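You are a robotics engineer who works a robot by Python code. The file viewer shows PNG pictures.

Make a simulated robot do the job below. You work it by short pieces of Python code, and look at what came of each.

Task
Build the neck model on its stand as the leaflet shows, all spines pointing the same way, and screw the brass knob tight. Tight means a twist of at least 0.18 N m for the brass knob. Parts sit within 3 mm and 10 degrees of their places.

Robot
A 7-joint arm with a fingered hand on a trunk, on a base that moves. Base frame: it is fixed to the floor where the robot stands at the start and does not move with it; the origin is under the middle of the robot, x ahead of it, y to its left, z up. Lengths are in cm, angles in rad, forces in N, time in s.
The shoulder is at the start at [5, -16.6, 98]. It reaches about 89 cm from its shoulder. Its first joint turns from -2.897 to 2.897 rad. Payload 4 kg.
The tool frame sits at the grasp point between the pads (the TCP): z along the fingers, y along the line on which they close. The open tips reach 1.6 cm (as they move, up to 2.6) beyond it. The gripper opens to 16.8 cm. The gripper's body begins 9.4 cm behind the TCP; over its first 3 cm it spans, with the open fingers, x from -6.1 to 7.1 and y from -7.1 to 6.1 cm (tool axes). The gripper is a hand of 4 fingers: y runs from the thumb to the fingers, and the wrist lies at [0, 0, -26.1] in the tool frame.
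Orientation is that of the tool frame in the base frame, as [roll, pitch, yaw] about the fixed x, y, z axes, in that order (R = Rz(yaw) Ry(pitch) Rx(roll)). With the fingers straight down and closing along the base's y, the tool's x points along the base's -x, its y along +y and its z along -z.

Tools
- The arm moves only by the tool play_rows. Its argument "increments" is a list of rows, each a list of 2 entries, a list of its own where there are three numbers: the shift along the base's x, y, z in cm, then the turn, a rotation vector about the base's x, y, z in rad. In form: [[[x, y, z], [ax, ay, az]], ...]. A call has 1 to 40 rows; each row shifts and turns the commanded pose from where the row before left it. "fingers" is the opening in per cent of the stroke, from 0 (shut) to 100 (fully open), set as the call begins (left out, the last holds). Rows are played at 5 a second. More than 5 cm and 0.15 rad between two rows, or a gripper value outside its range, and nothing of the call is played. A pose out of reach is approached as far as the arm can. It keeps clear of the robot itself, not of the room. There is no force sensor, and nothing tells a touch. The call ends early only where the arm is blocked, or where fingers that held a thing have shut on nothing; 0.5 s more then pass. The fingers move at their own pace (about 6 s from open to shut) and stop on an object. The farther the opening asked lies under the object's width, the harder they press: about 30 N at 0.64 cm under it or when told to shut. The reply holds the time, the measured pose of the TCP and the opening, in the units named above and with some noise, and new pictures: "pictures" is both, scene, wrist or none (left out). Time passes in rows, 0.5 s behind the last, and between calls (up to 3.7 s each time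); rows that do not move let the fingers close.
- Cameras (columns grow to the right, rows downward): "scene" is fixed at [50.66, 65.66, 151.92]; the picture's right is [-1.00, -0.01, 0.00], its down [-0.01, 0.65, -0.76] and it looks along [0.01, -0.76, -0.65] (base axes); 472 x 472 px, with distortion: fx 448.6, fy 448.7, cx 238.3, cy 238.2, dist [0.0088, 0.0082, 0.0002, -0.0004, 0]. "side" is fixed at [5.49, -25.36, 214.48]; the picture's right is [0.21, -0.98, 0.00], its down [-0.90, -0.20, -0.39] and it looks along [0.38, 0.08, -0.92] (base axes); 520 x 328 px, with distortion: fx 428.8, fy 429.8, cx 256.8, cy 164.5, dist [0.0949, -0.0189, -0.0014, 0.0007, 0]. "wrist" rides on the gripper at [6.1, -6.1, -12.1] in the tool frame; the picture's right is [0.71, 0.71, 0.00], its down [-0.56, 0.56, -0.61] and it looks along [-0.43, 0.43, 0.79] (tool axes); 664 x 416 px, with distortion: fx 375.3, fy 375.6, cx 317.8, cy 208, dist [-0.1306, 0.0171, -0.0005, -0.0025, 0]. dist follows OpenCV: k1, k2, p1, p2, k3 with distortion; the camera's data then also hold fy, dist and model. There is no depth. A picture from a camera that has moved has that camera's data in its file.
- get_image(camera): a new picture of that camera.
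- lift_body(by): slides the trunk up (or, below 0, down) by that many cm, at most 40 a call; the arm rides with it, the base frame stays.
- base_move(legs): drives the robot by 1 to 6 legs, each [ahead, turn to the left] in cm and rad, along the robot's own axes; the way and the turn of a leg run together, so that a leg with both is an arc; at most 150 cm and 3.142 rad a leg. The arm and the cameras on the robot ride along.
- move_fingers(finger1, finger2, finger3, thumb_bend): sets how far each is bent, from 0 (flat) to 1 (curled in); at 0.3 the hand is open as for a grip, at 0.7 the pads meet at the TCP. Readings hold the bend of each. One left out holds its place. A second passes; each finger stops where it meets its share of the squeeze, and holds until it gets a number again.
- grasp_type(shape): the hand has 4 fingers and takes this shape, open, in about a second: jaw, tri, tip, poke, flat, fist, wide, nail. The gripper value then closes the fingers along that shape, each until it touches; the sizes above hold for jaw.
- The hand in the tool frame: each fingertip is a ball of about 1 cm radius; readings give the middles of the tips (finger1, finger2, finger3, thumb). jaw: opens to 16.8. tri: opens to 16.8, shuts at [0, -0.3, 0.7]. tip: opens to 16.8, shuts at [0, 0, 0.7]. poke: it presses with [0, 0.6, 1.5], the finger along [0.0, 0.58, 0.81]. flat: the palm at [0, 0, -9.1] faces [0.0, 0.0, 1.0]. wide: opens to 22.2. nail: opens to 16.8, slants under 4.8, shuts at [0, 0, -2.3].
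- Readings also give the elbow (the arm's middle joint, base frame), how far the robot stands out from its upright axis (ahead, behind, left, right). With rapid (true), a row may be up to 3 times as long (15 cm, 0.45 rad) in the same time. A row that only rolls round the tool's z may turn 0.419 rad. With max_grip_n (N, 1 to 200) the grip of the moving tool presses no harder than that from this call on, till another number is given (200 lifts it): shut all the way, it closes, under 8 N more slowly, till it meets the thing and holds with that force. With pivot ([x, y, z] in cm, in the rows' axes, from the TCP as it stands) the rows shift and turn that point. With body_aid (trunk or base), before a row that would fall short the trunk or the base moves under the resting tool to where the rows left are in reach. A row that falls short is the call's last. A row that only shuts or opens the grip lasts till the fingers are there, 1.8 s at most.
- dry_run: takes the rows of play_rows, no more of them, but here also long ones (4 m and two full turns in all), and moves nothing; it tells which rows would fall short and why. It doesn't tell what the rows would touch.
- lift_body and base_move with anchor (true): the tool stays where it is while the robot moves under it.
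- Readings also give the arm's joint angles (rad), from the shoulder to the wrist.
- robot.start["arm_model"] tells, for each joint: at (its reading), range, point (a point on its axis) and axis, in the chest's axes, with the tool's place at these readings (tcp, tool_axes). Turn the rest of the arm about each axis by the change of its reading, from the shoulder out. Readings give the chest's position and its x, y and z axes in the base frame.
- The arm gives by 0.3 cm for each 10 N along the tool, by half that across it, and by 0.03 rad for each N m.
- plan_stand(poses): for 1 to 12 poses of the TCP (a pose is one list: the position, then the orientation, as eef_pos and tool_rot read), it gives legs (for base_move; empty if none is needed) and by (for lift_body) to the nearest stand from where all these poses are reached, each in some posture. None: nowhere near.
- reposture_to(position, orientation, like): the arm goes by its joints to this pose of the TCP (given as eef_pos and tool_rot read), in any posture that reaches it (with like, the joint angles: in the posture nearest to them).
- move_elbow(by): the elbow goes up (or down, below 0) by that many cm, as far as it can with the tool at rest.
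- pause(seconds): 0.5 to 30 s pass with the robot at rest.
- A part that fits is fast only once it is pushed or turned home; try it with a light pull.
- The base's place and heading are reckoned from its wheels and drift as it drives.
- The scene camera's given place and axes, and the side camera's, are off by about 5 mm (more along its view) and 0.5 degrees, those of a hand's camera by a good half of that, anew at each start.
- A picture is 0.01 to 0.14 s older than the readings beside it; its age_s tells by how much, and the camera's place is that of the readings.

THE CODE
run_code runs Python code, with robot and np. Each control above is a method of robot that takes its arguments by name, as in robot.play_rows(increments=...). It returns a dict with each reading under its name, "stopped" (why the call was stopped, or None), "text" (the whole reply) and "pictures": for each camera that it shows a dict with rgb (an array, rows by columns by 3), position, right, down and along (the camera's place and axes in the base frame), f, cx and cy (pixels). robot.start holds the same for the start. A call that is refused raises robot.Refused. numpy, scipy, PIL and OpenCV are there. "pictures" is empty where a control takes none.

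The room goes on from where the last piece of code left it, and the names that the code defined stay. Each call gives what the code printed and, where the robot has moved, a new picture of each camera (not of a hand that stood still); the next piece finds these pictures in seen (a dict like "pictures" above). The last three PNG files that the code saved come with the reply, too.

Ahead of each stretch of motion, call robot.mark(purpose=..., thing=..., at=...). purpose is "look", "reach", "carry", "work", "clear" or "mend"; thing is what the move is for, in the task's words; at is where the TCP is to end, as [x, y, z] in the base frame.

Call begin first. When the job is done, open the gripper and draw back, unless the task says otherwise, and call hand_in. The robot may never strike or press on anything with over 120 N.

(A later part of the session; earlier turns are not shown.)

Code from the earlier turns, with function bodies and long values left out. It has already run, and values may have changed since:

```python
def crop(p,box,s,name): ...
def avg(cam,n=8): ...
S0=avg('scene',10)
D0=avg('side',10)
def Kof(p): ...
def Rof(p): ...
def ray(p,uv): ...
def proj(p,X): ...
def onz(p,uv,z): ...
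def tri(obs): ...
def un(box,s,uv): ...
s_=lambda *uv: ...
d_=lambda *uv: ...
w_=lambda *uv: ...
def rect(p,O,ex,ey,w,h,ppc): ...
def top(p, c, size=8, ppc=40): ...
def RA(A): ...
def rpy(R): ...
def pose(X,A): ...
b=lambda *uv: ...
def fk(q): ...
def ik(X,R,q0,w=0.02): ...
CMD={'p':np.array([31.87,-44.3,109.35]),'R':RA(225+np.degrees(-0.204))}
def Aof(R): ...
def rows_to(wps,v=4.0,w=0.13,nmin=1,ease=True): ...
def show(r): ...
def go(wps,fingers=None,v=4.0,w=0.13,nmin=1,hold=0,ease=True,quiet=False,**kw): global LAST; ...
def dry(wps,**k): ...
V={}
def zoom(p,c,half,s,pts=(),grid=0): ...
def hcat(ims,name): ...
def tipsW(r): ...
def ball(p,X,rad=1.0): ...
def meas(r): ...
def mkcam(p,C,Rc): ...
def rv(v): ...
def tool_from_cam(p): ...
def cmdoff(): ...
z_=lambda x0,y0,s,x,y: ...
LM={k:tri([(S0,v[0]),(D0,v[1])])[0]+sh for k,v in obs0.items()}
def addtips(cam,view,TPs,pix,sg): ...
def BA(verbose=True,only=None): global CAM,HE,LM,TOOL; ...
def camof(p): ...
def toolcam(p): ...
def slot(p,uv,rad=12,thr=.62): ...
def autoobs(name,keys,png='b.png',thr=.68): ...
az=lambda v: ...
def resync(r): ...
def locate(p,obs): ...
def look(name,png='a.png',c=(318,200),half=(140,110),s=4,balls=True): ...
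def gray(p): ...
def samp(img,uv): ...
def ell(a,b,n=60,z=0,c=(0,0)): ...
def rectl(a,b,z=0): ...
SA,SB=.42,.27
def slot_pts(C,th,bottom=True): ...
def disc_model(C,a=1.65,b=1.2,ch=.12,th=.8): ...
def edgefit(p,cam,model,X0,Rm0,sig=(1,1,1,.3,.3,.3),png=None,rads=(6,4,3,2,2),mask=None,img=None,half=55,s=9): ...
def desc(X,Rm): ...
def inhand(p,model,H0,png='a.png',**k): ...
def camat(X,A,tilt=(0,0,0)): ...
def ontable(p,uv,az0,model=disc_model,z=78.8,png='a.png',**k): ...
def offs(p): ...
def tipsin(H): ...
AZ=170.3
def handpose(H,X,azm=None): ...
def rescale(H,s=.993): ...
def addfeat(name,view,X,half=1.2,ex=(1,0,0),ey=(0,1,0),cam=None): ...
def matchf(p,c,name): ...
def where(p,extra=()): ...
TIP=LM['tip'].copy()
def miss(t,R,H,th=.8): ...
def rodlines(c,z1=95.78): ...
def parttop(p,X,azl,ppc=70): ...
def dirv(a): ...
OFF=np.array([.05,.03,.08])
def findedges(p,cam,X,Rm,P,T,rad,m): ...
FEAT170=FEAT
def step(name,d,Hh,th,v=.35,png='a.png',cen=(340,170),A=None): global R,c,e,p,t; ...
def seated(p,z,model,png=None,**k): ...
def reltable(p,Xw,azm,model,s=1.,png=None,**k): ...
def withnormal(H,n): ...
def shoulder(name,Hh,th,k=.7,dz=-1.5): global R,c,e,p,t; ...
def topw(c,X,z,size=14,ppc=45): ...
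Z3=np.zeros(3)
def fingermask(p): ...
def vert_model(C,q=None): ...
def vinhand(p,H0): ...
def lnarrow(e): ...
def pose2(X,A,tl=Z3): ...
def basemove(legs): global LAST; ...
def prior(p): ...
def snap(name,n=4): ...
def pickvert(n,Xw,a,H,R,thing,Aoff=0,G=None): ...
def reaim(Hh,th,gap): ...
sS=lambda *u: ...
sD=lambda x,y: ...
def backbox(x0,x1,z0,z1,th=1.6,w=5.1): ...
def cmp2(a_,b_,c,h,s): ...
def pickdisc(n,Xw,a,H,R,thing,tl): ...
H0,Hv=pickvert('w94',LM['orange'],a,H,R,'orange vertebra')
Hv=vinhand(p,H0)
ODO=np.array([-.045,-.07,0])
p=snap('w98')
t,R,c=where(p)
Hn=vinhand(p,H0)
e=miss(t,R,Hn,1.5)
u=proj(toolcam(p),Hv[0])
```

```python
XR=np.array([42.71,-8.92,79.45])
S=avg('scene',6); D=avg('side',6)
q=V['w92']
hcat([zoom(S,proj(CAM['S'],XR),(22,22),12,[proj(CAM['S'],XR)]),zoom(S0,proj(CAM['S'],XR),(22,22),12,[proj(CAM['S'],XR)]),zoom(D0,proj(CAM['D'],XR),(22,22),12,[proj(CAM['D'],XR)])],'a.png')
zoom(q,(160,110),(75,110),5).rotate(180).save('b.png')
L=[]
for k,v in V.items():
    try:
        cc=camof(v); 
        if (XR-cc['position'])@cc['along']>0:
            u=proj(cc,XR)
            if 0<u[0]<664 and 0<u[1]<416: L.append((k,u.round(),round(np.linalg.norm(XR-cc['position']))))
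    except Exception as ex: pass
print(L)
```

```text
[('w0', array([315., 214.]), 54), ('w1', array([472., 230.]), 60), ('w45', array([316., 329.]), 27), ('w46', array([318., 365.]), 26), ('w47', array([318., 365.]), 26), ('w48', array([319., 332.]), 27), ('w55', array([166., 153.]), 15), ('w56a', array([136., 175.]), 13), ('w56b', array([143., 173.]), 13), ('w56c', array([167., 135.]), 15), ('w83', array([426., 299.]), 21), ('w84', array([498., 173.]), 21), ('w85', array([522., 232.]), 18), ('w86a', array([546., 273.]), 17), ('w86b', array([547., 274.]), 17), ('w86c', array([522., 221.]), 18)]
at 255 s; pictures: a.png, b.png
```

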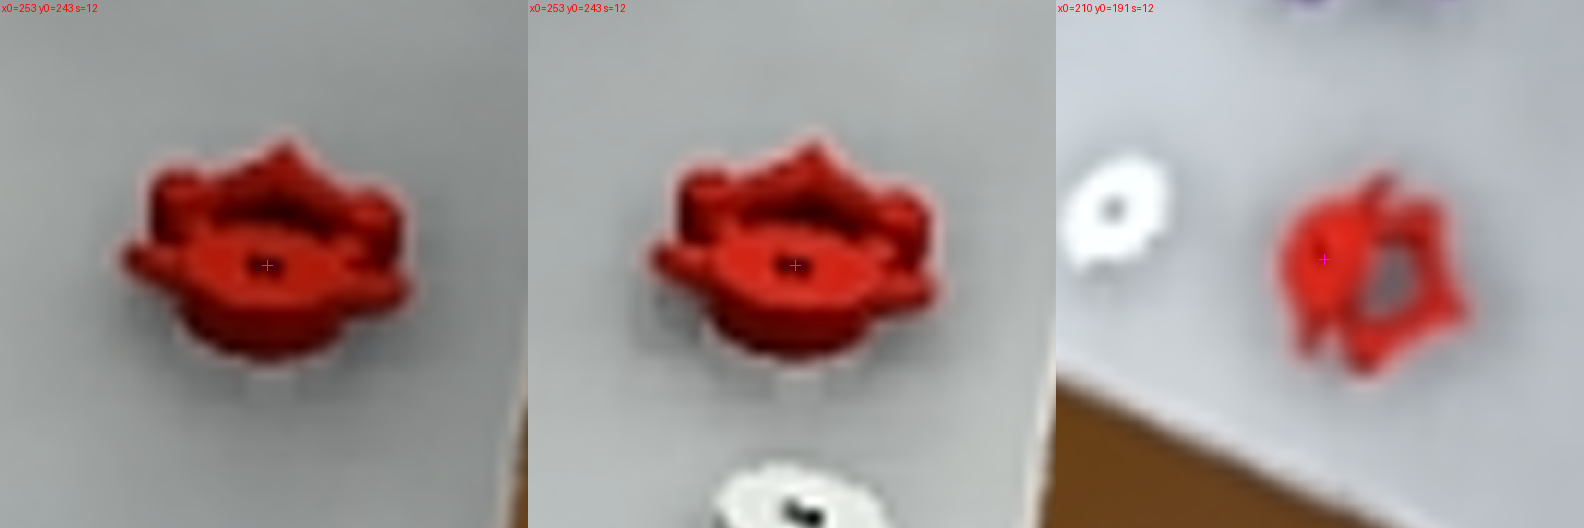

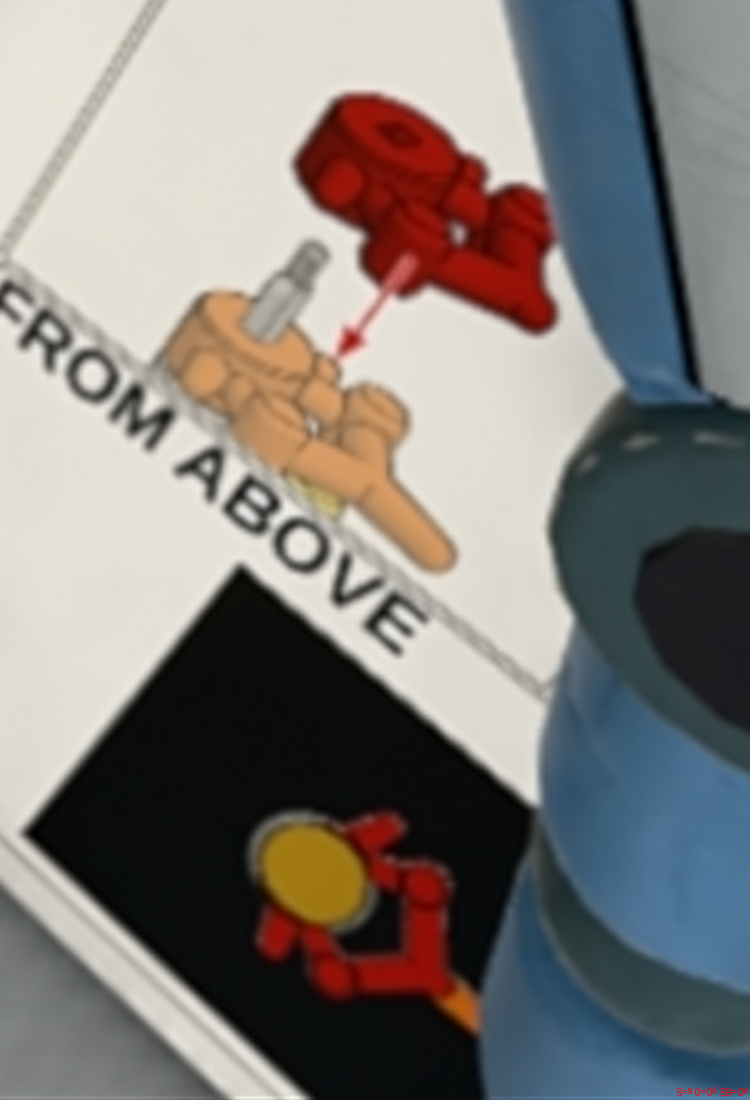

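```python
hcat([zoom(V['w98'],(210,222),(38,32),11),zoom(V['w92'],(165,42),(38,32),11)],'a.png')
ims=[]
for k in ('w45','w55','w56c','w83','w84'):
    cc=camof(V[k]); ims.append(zoom(V[k],proj(cc,XR),(80,80),2,[proj(cc,XR)]))
hcat(ims,'b.png')
Hr,Rr,ar=reltable(V['w45'],XR,176,vert_model,png='c.png',rads=(4,3,2,2))
```

```text
in tool [-9.917  9.678  3.08 ] world [42.828 -8.82  79.436] az 169.6 [-0.001 -0.   ] 163 0.11
at 255 s; pictures: a.png, b.png, c.png
```

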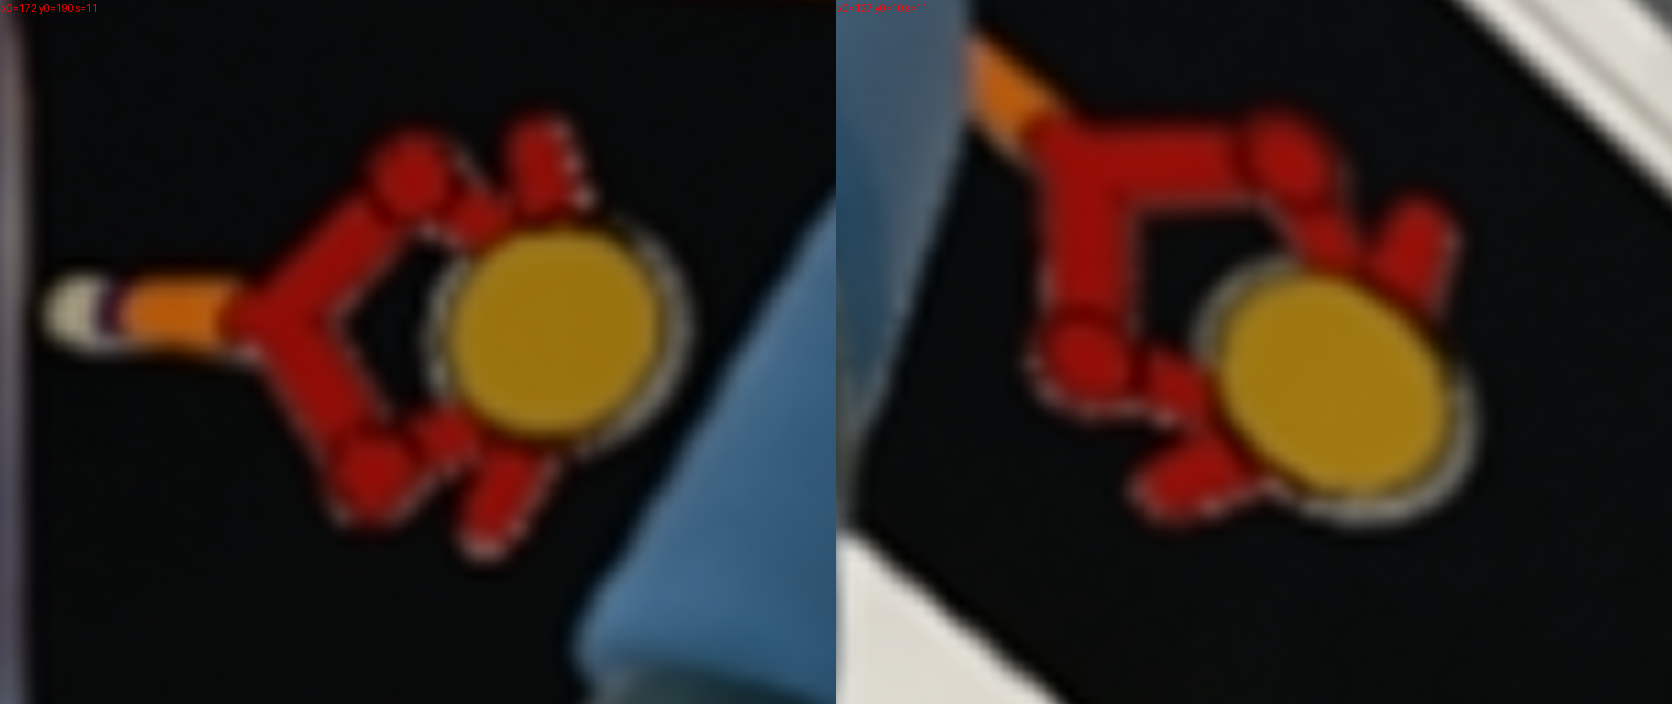

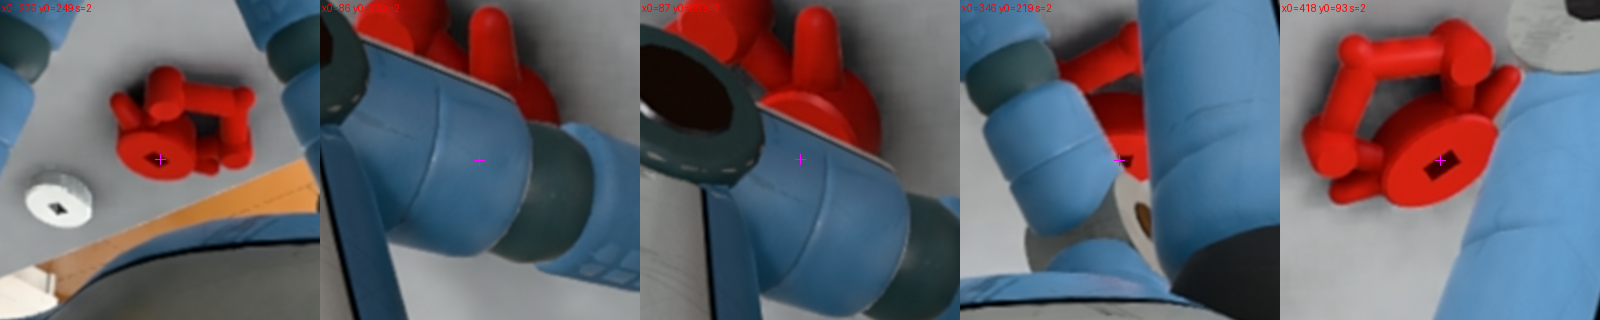

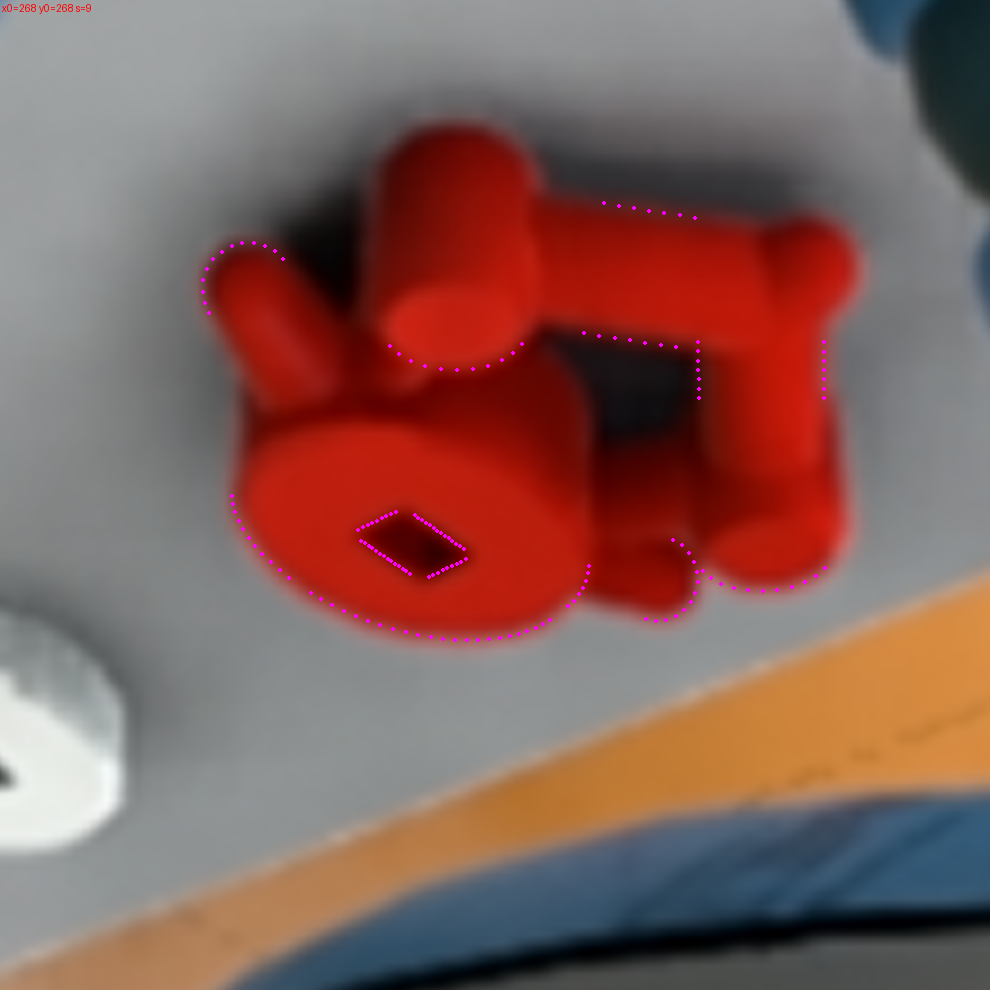

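```python
LM['red']=np.array([42.8,-8.85,79.45]); aR=169.6
gR=LM['red']+1.27*dirv(aR+90)-OFF-ODO; gR[2]=82.5
wps=[(np.r_[CMD['p'][:2],98.5],CMD['A']),(np.r_[CMD['p'][:2]+[-2,-.4],100.3],CMD['A']),(np.r_[58,-6.5,99],aR),(np.r_[gR[:2]+[1.2,.2],88],aR,Z3),(gR,aR,Z3)]
dry(wps+[(gR-[0,0,2.9],aR)],v=3)
robot.mark(purpose='clear',thing='orange vertebra',at=[69.9,-3.7,99])
go([(CMD['p'],CMD['A'])],fingers=34,hold=1,max_grip_n=200)
q=snap('w99'); seated(q,94.5,vert_model,png='a.png')
```

```text
17 every row is in reach
fingertips at the last pose, as now bent (base frame): [[40.9, -7.5, 79.0], [45.0, -8.3, 79.0], [44.3, -12.4, 79.0], [40.2, -11.7, 79.0]]
t 255.9 stop None pos [69.9, -3.72, 94.75] err [0.05 0.02 0.07] rerr [ 0.003 -0.002  0.   ] A 170.7 w 5.83
  q [0.302, -0.983, 0.389, 1.588, 0.0, 1.159, -0.148] chestz 105.92 tips [[3.85, -0.01, 0.67], [0.0, 3.79, 0.69], [-3.82, -0.01, 0.7], [-0.03, -3.81, 0.49]] bend [0.57, 0.56, 0.56, 0.56]
seat X [70.003 -2.54  94.561] az 170.3 normal [ 0.006 -0.03 ] expected 94.5 141 0.19
at 256 s; pictures: scene, wrist, side, a.png
```

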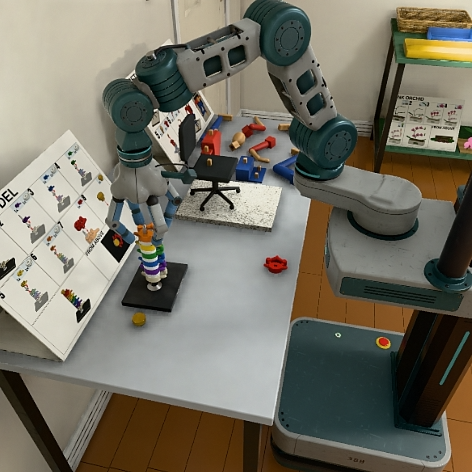

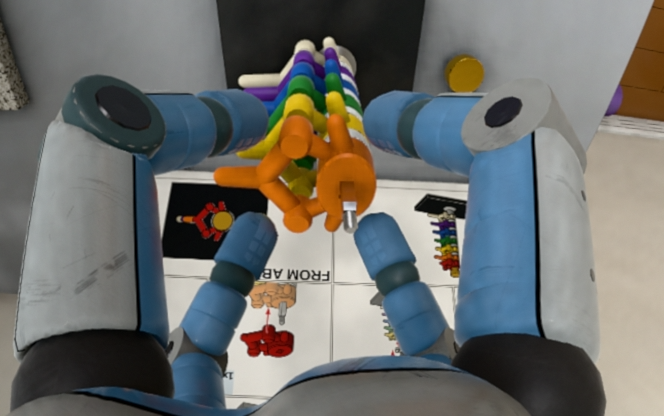

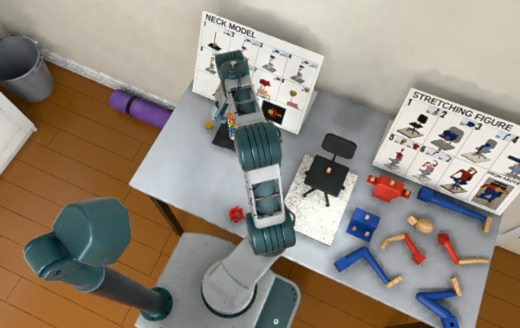

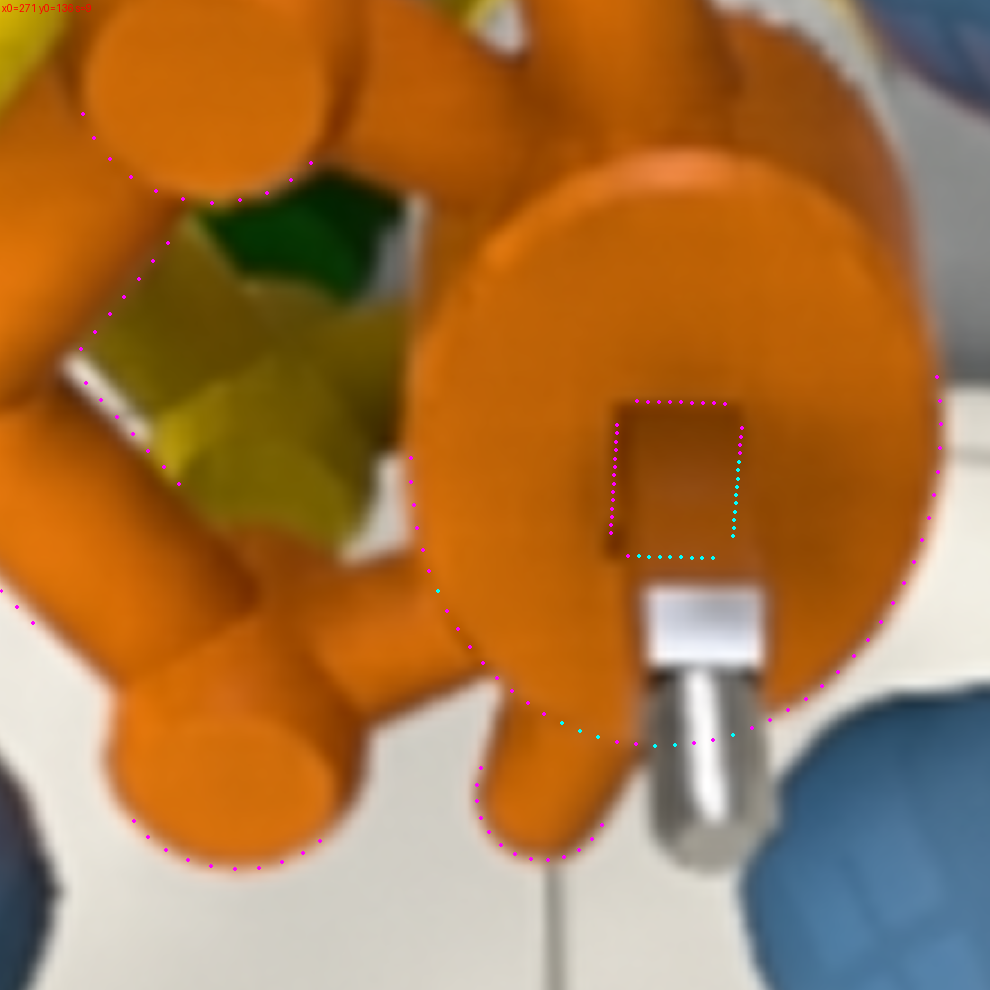

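```python
robot.mark(purpose='reach',thing='red vertebra',at=[float(gR[0]),float(gR[1]),79.7])
go(wps,v=2.6)
p=snap('w100'); H,R,a=reltable(p,LM['red'],aR,vert_model,png='a.png',rads=(6,4,3,2,2))
dry([(CMD['p']-[0,0,2.95],CMD['A'])],v=1)
```

```text
t 259.9 stop None pos [42.51, -10.04, 82.52] err [-0.06  0.02  0.02] rerr [ 0.001 -0.005  0.001] A 169.7 w 5.82
  q [0.944, -2.011, 0.169, 2.429, 0.003, 0.541, 0.251] chestz 106.0 tips [[3.85, -0.01, 0.67], [0.0, 3.79, 0.69], [-3.82, -0.01, 0.7], [-0.03, -3.81, 0.49]] bend [0.57, 0.56, 0.56, 0.56]
in tool [0.604 0.843 3.009] world [42.819 -9.09  79.495] az 170.2 [ 0. -0.] 161 0.11
4 every row is in reach
fingertips at the last pose, as now bent (base frame): [[40.4, -6.9, 79.0], [45.7, -7.8, 78.9], [44.8, -13.1, 79.0], [39.5, -12.2, 79.0]]
at 260 s; pictures: scene, wrist, side, a.png
```

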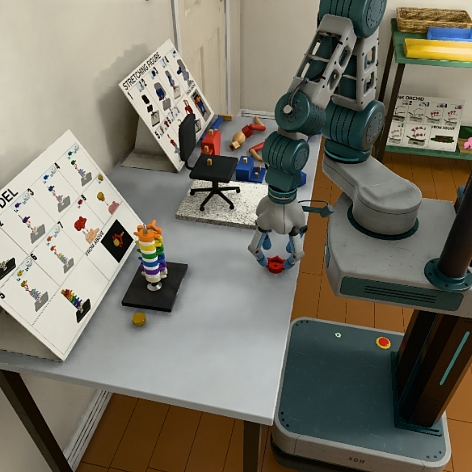

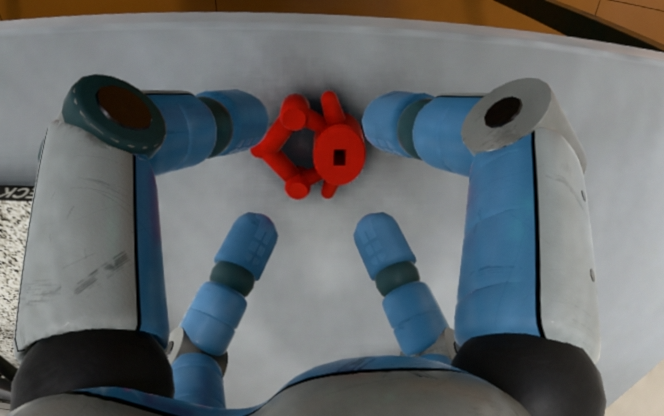

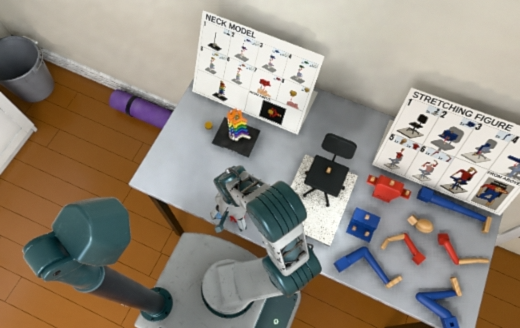

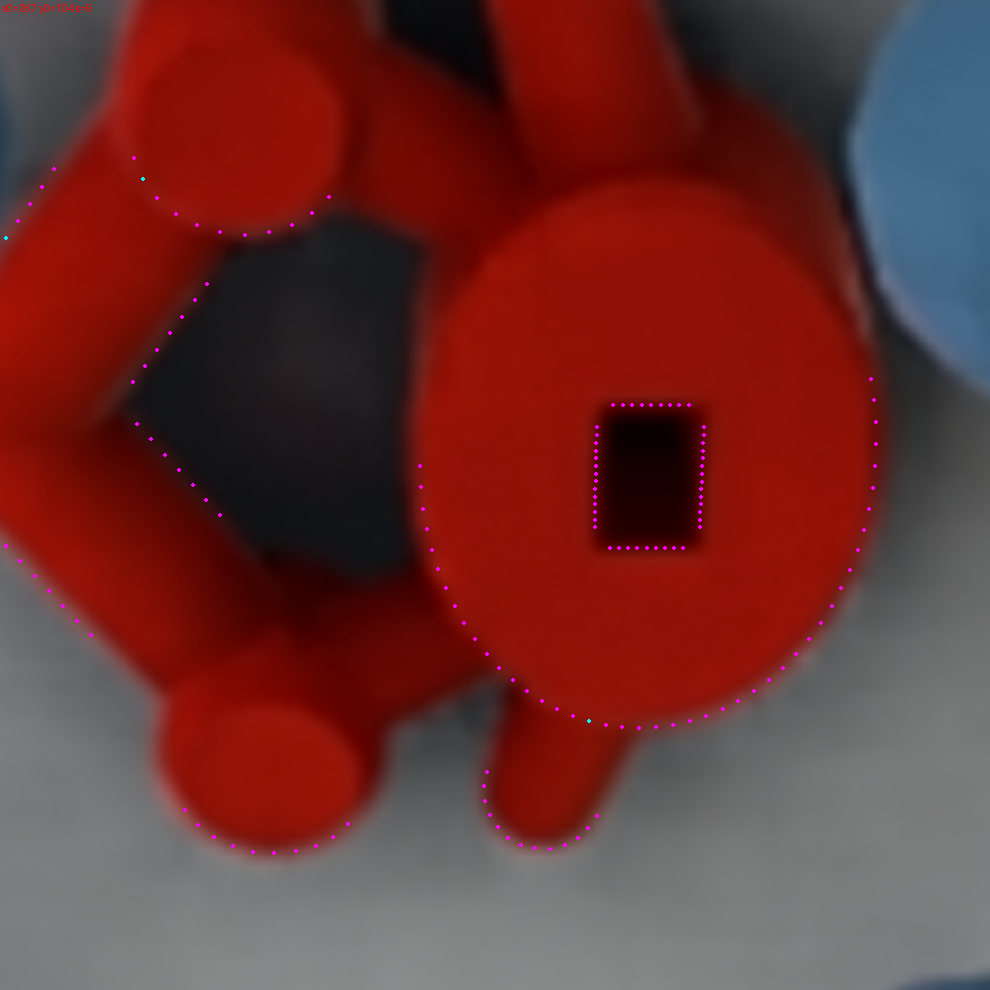

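```python
S1=avg('scene',8); D1=avg('side',8)
H0,Hv=pickvert('w101',np.array([42.82,-9.09,79.48]),a,H,R,'red vertebra')
zoom(V['w101c'],(318,200),(110,80),5,[proj(toolcam(V['w101c']),Hv[0]+rectl(SA,SB)@Hv[1].T)]).save('a.png')
zoom(S1,(152,275),(45,60),9).save('b.png')
```

```text
t 261.2 stop None pos [42.71, -10.23, 79.73] err [ 0.    0.11 -0.01] rerr [ 0.    -0.002  0.   ] A 170.2 w 5.82
  q [0.934, -1.988, 0.265, 2.443, 0.003, 0.431, 0.23] chestz 106.0 tips [[3.85, -0.01, 0.67], [0.0, 3.79, 0.69], [-3.82, -0.01, 0.7], [-0.03, -3.81, 0.49]] bend [0.57, 0.56, 0.56, 0.56]
in tool [1.004 0.836 0.256] world [42.752 -8.981 79.441] az 170.2 [ 0. -0.] 164 0.2
t 263.0 stop None pos [42.72, -10.21, 79.71] err [ 0.01  0.13 -0.03] rerr [ 0.    -0.002  0.   ] A 170.2 w 4.33
  q [0.934, -1.988, 0.267, 2.442, 0.003, 0.431, 0.232] chestz 106.0 tips [[3.0, 0.06, 0.64], [0.02, 2.95, 0.7], [-2.89, -0.04, 0.55], [0.03, -2.93, 0.61]] bend [0.6, 0.61, 0.61, 0.6]
in tool [1.005 0.8   0.101] axis [ 0.718 -0.696 -0.022] normal [-0.019  0.012 -1.   ] 138 0.11
  slot [348.736 188.395] sym [0.915 0.915 0.314] fit [0.96  0.856 0.211]
at 264 s; pictures: scene, wrist, side, a.png, b.png
```

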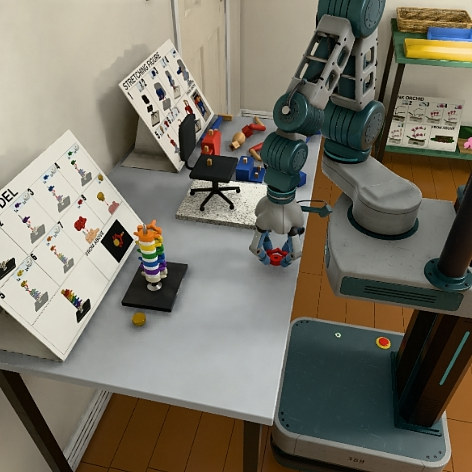

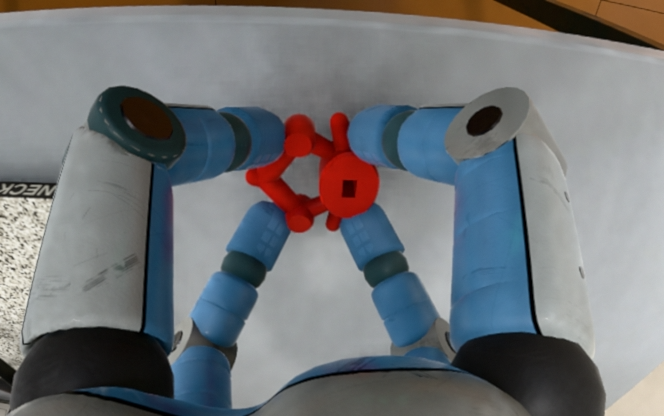

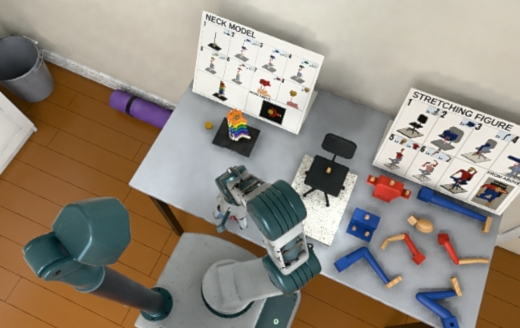

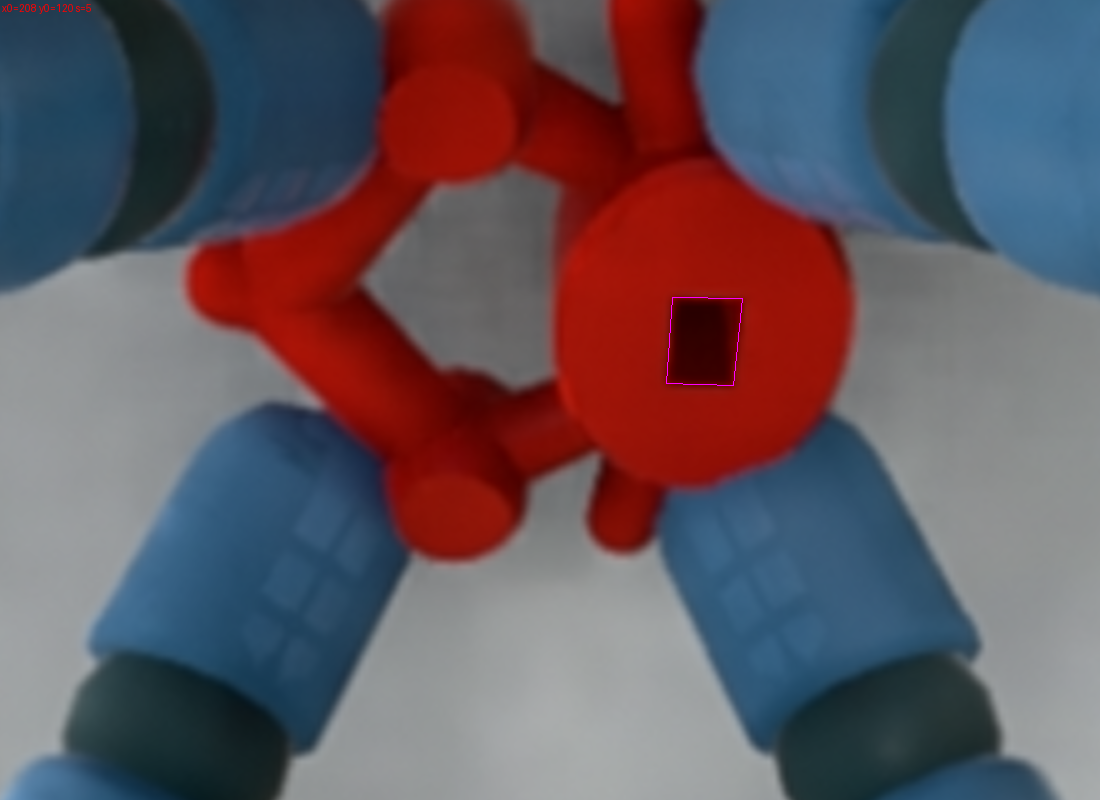

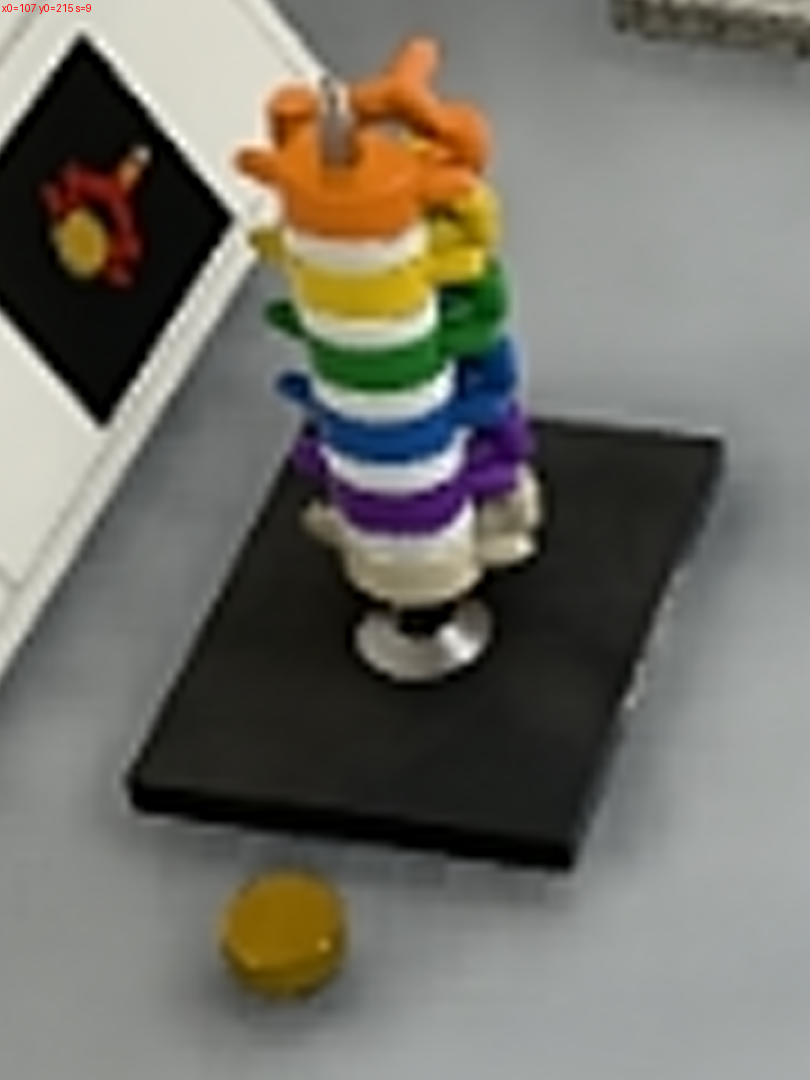

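```python
TIP0=TIP.copy(); TIP=TIP0+rv([0,0,np.radians(AZ)])@[-.045,.03,0]; print(TIP)
t,A,tl=handpose(Hv,TIP+[0,0,1.9]); t-=np.array([-.01,.05,.04]); print(t,A,tl)
robot.mark(purpose='carry',thing='red vertebra',at=[float(t[0]),float(t[1]),96.25])
go([(np.r_[CMD['p'][:2]+[1.5,.3],88],A),(np.r_[58,-6.5,99.3],A),(np.r_[t[:2]+[-.6,-.1],100.2],A),(t,A,tl)],v=2.6)
p=snap('w102');t,R,c=where(p);CAM['w102']=c;Hv=vinhand(p,H0);e=miss(t,R,Hv,1.5)
u=proj(toolcam(p),Hv[0]); zoom(p,(u[0]-20,u[1]-55),(95,105),4,rodlines(c)).save('a.png')
```

```text
[70.03  -2.478 96.839]
[69.878 -3.808 98.96 ] 171.20882874214098 [ 0.001 -0.002  0.   ]
t 267.9 stop None pos [69.92, -3.72, 98.88] err [ 0.04  0.09 -0.08] rerr [-0.002 -0.002 -0.002] A 171.1 w 4.29
  q [0.49, -1.203, 0.473, 1.316, 0.003, 1.351, -0.126] chestz 105.9 tips [[3.0, 0.06, 0.64], [0.02, 2.95, 0.7], [-2.89, -0.04, 0.55], [0.03, -2.93, 0.61]] bend [0.6, 0.61, 0.61, 0.6]
feat [('plate', [0.1, 0.1]), ('plate2', [-0.1, -0.0])] t [69.848 -3.729 98.852] prior d [ 0.04   0.029 -0.011]
in tool [1.026 0.768 0.062] axis [ 0.718 -0.696 -0.021] normal [-0.014  0.015 -1.   ] 128 0.11
  slot [348.638 188.1  ] sym [0.913 0.913 0.334] fit [0.983 0.821 0.172]
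hole bottom - tip (long, narrow, up) [ 0.04  -0.019  0.262] az 170.2 tilt [-0.001 -0.   ]
at 268 s; pictures: scene, wrist, side, a.png
```

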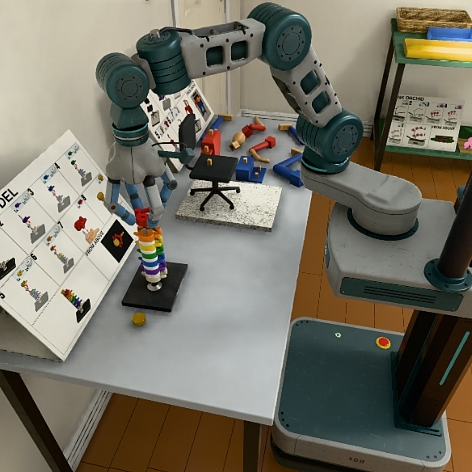

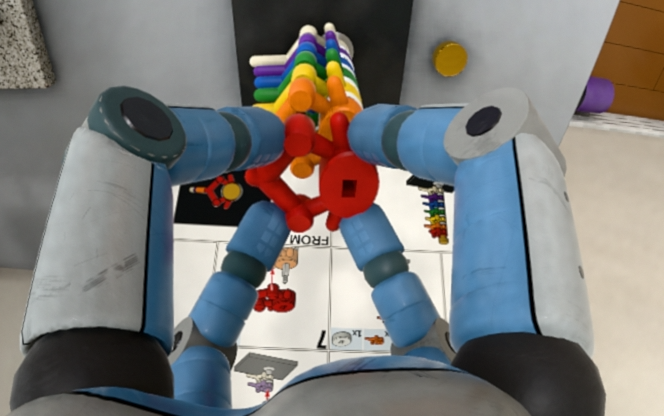

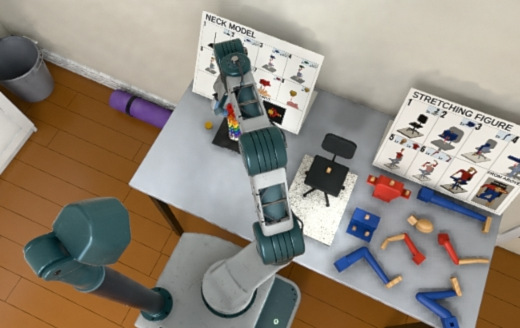

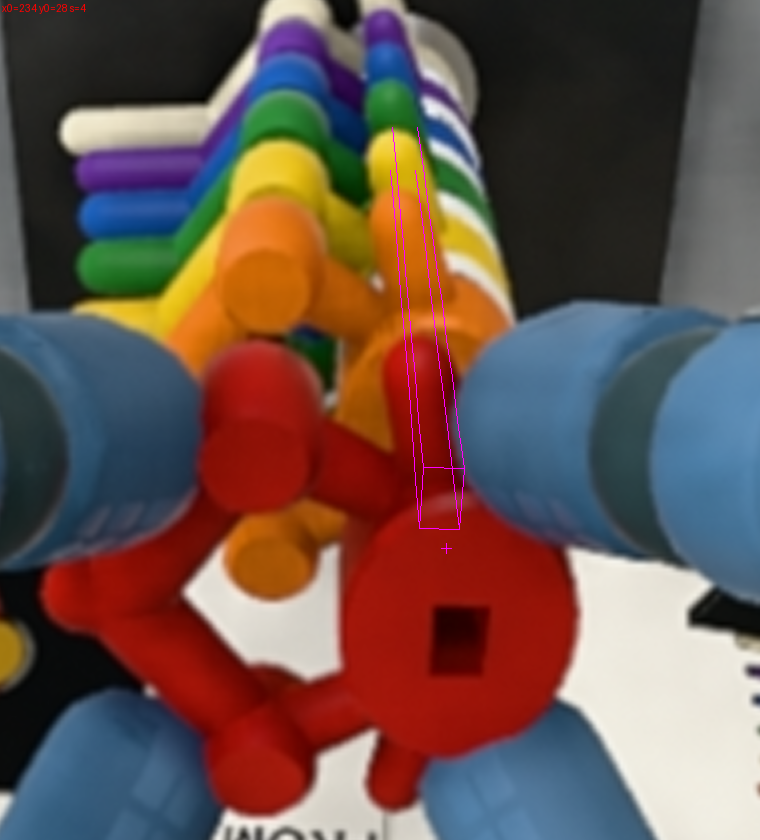

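```python
addfeat('knob','w95',FEAT170['knob'][2],half=FEAT170['knob'][3])
c95=CAM['w95']
addfeat('spn','w95',onz(c95,[233+110/4,29+215/4],86.7),half=.9)
addfeat('trv','w95',onz(c95,[233+392/4,29+95/4],89.3),half=.7)
t,R,c=where(p); CAM['w102']=c; e=miss(t,R,Hv,1.5)
```

```text
feat [('knob', [0.0, -0.1]), ('plate', [0.1, 0.0]), ('plate2', [-0.0, -0.0]), ('spn', [-0.1, 0.1]), ('trv', [0.1, 0.0])] t [69.856 -3.723 98.87 ] prior d [0.048 0.035 0.007]
hole bottom - tip (long, narrow, up) [ 0.034 -0.028  0.28 ] az 170.2 tilt [-0.001 -0.   ]
at 268 s; pictures: none, as the robot has not moved
```

```python
step('w103',np.r_[-e[:2]*.5,-e[2]-.82],Hv,1.5,v=.4); Hn=vinhand(p,H0); print(Hn[0],Hv[0])
```

```text
t 269.1 stop None pos [69.87, -3.82, 97.78] err [-0.02  0.   -0.08] rerr [-0.001 -0.003 -0.002] A 171.1 w 4.29
  q [0.499, -1.213, 0.482, 1.337, 0.005, 1.319, -0.126] chestz 105.9 tips [[3.0, 0.06, 0.64], [0.02, 2.95, 0.7], [-2.89, -0.04, 0.55], [0.03, -2.93, 0.61]] bend [0.6, 0.61, 0.61, 0.6]
feat [('knob', [-0.0, -0.1]), ('plate', [0.1, 0.0]), ('plate2', [-0.1, -0.2]), ('spn', [-0.0, -0.0]), ('trv', [0.0, 0.2])] t [69.887 -3.804 97.814] prior d [ 0.052  0.039 -0.025]
hole bottom - tip (long, narrow, up) [-0.012  0.046 -0.775] az 170.2 tilt [-0.002 -0.001]
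in tool [1.023 0.767 0.061] axis [ 0.718 -0.696 -0.02 ] normal [-0.015  0.013 -1.   ] 130 0.12
  slot [348.618 188.139] sym [0.913 0.913 0.331] fit [0.982 0.821 0.171]
[0.947 0.867 0.251] [0.948 0.867 0.253]
at 269 s; pictures: scene, wrist, side, a.png
```

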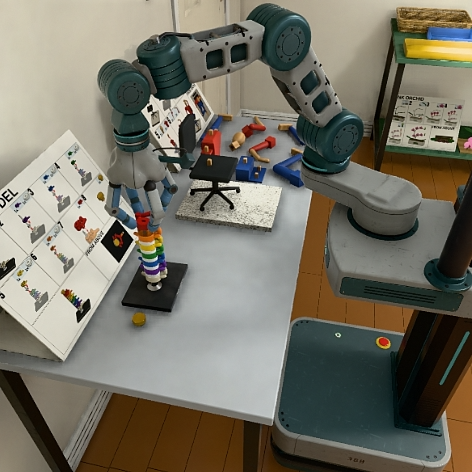

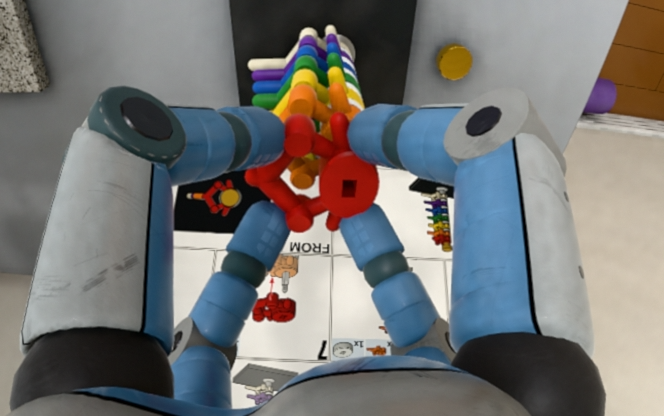

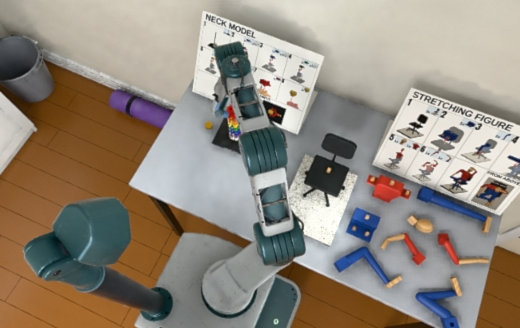

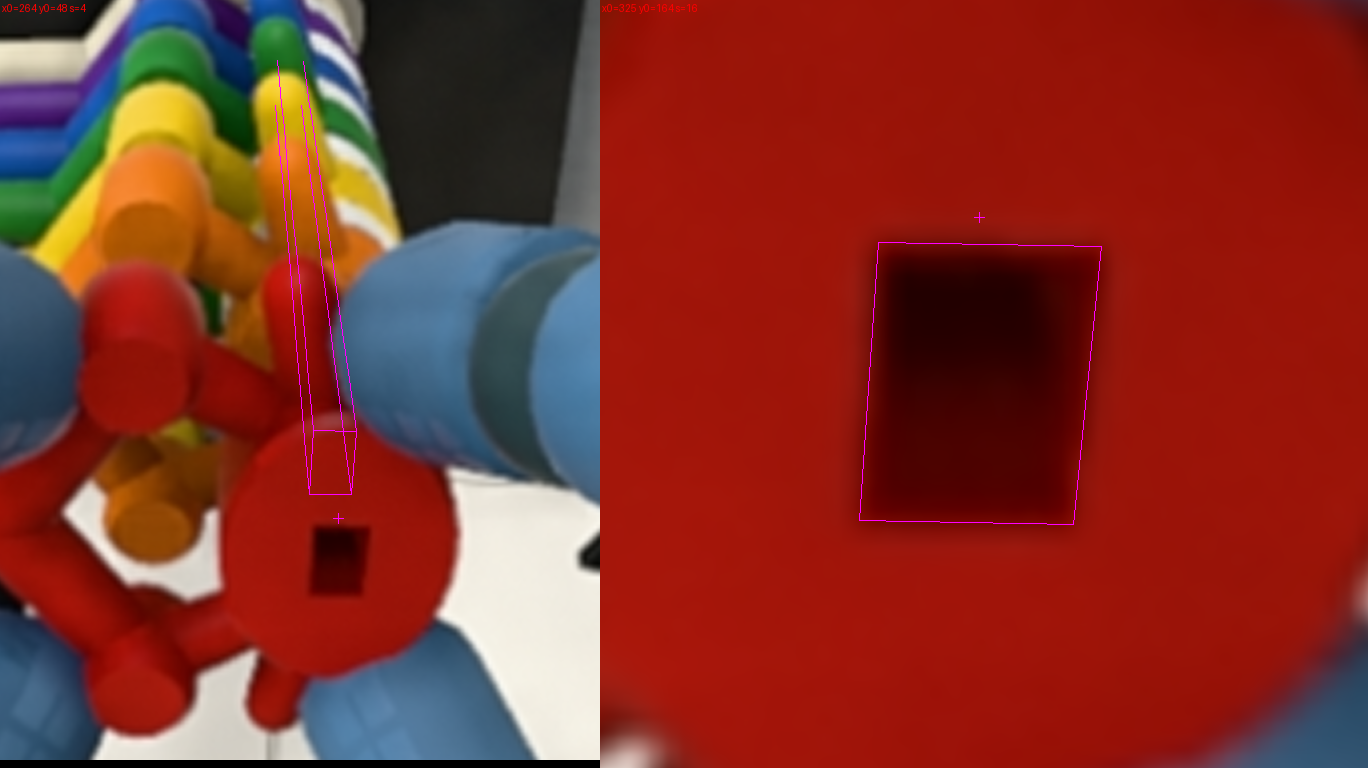

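```python
shoulder('w104',Hv,1.5,k=.7,dz=-1.55); Hn=vinhand(p,H0); print(Hn[0],Hv[0])
```

```text
t 270.6 stop None pos [69.81, -3.77, 97.02] err [-0.08  0.02 -0.06] rerr [-0.    -0.005  0.005] A 171.5 w 4.26
  q [0.504, -1.22, 0.489, 1.353, 0.005, 1.295, -0.133] chestz 105.9 tips [[3.0, 0.06, 0.64], [0.02, 2.95, 0.7], [-2.89, -0.04, 0.55], [0.03, -2.93, 0.61]] bend [0.6, 0.61, 0.61, 0.6]
feat [('knob', [0.0, -0.2]), ('plate', [0.1, 0.1]), ('plate2', [-0.1, -0.1]), ('spn', [0.1, -0.1]), ('trv', [-0.1, 0.3])] t [69.876 -3.78  97.074] prior d [0.081 0.015 0.03 ]
hole bottom - tip (long, narrow, up) [ 0.01   0.025 -1.515] az 170.6 tilt [-0.003 -0.001]
in tool [1.011 0.779 0.066] axis [ 0.721 -0.693 -0.014] normal [-0.01  0.01 -1.  ] 129 0.2
  slot [348.461 189.058] sym [0.906 0.906 0.268] fit [0.946 0.853 0.176]
[0.926 0.879 0.222] [0.948 0.867 0.253]
at 271 s; pictures: scene, wrist, side, a.png
```

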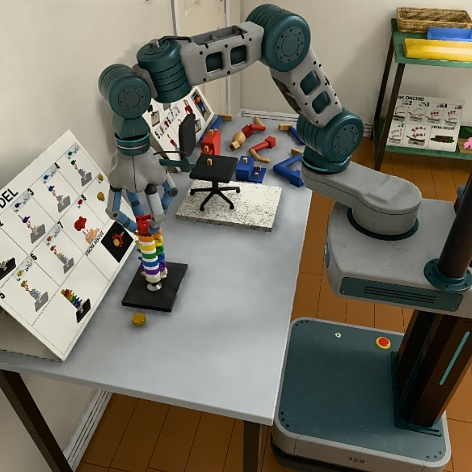

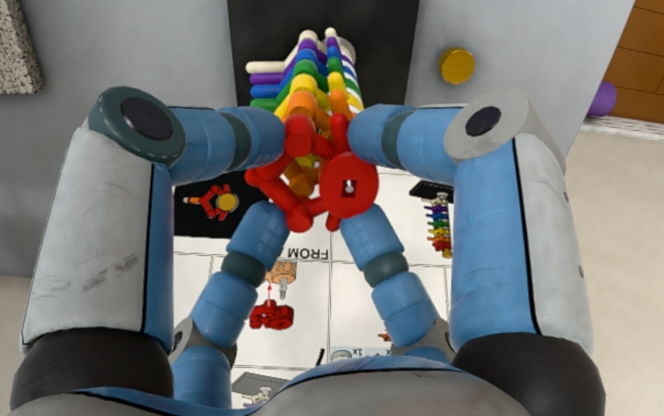

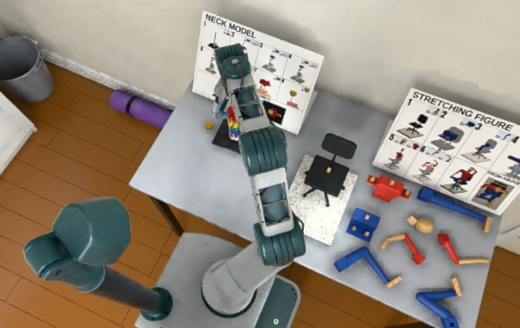

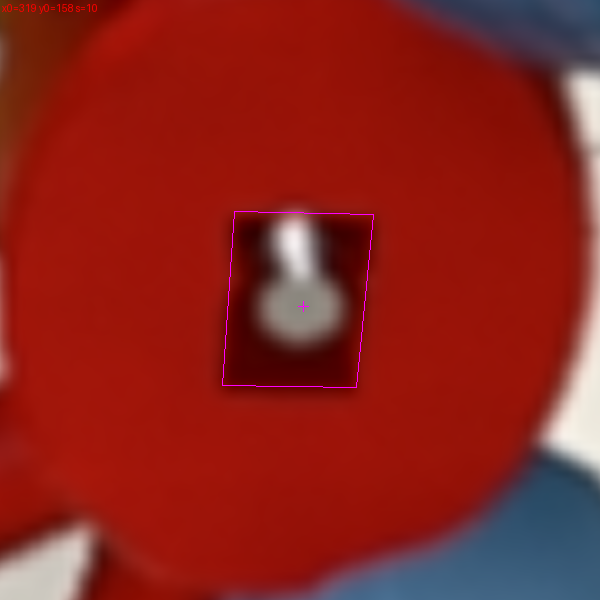

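```python
go([(np.r_[CMD['p'][:2],96.2],CMD['A'])],v=.35)
p=snap('w105'); t,R,c=where(p); CAM['w105']=c; Hn=vinhand(p,H0); e=miss(t,R,Hn,1.5); print(t+R@Hn[0])
assert abs((t+R@Hn[0])[2]-96.03)<.15
robot.mark(purpose='clear',thing='red vertebra',at=[69.9,-3.8,100])
go([(CMD['p'],CMD['A'])],fingers=33,hold=1,max_grip_n=200)
q=snap('w106'); t,R,c=where(q); CAM['w106']=c; seated(q,96.03,vert_model,png='a.png')
```

```text
t 271.6 stop None pos [69.95, -3.87, 96.34] err [ 0.06 -0.08  0.14] rerr [-0.001 -0.004  0.005] A 171.5 w 4.19
  q [0.51, -1.225, 0.497, 1.368, 0.003, 1.272, -0.131] chestz 105.9 tips [[3.0, 0.06, 0.64], [-0.04, 2.81, 0.58], [-2.89, -0.04, 0.55], [0.03, -2.93, 0.61]] bend [0.6, 0.61, 0.61, 0.6]
feat [('knob', [0.0, 0.0]), ('plate', [0.1, -0.0])] t [69.857 -3.784 96.24 ] prior d [ 0.027  0.046 -0.019]
in tool [0.98  0.816 0.124] axis [ 0.723 -0.691  0.001] normal [ 0.    -0.001 -1.   ] 126 0.38
  slot [348.563 188.79 ] sym [0.909 0.909 0.287] fit [0.932 0.879 0.234]
hole bottom - tip (long, narrow, up) [-0.009  0.031 -2.355] az 170.2 tilt [-0.003 -0.001]
[70.029 -2.511 95.983]
t 272.7 stop None pos [69.91, -3.7, 96.1] err [ 0.02  0.09 -0.1 ] rerr [-0.001 -0.004  0.005] A 171.5 w 5.6
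  q [0.511, -1.227, 0.497, 1.37, 0.003, 1.272, -0.131] chestz 105.9 tips [[3.72, 0.03, 0.63], [-0.01, 3.71, 0.74], [-3.75, -0.05, 0.64], [0.0, -3.73, 0.7]] bend [0.57, 0.57, 0.57, 0.57]
feat [('knob', [0.1, 0.0]), ('plate', [-0.1, 0.1])] t [69.791 -3.741 96.216] prior d [0.004 0.02  0.086]
seat X [70.027 -2.527 95.827] az 170.6 normal [-0.004 -0.036] expected 96.03 149 0.25
at 273 s; pictures: scene, wrist, side, a.png
```

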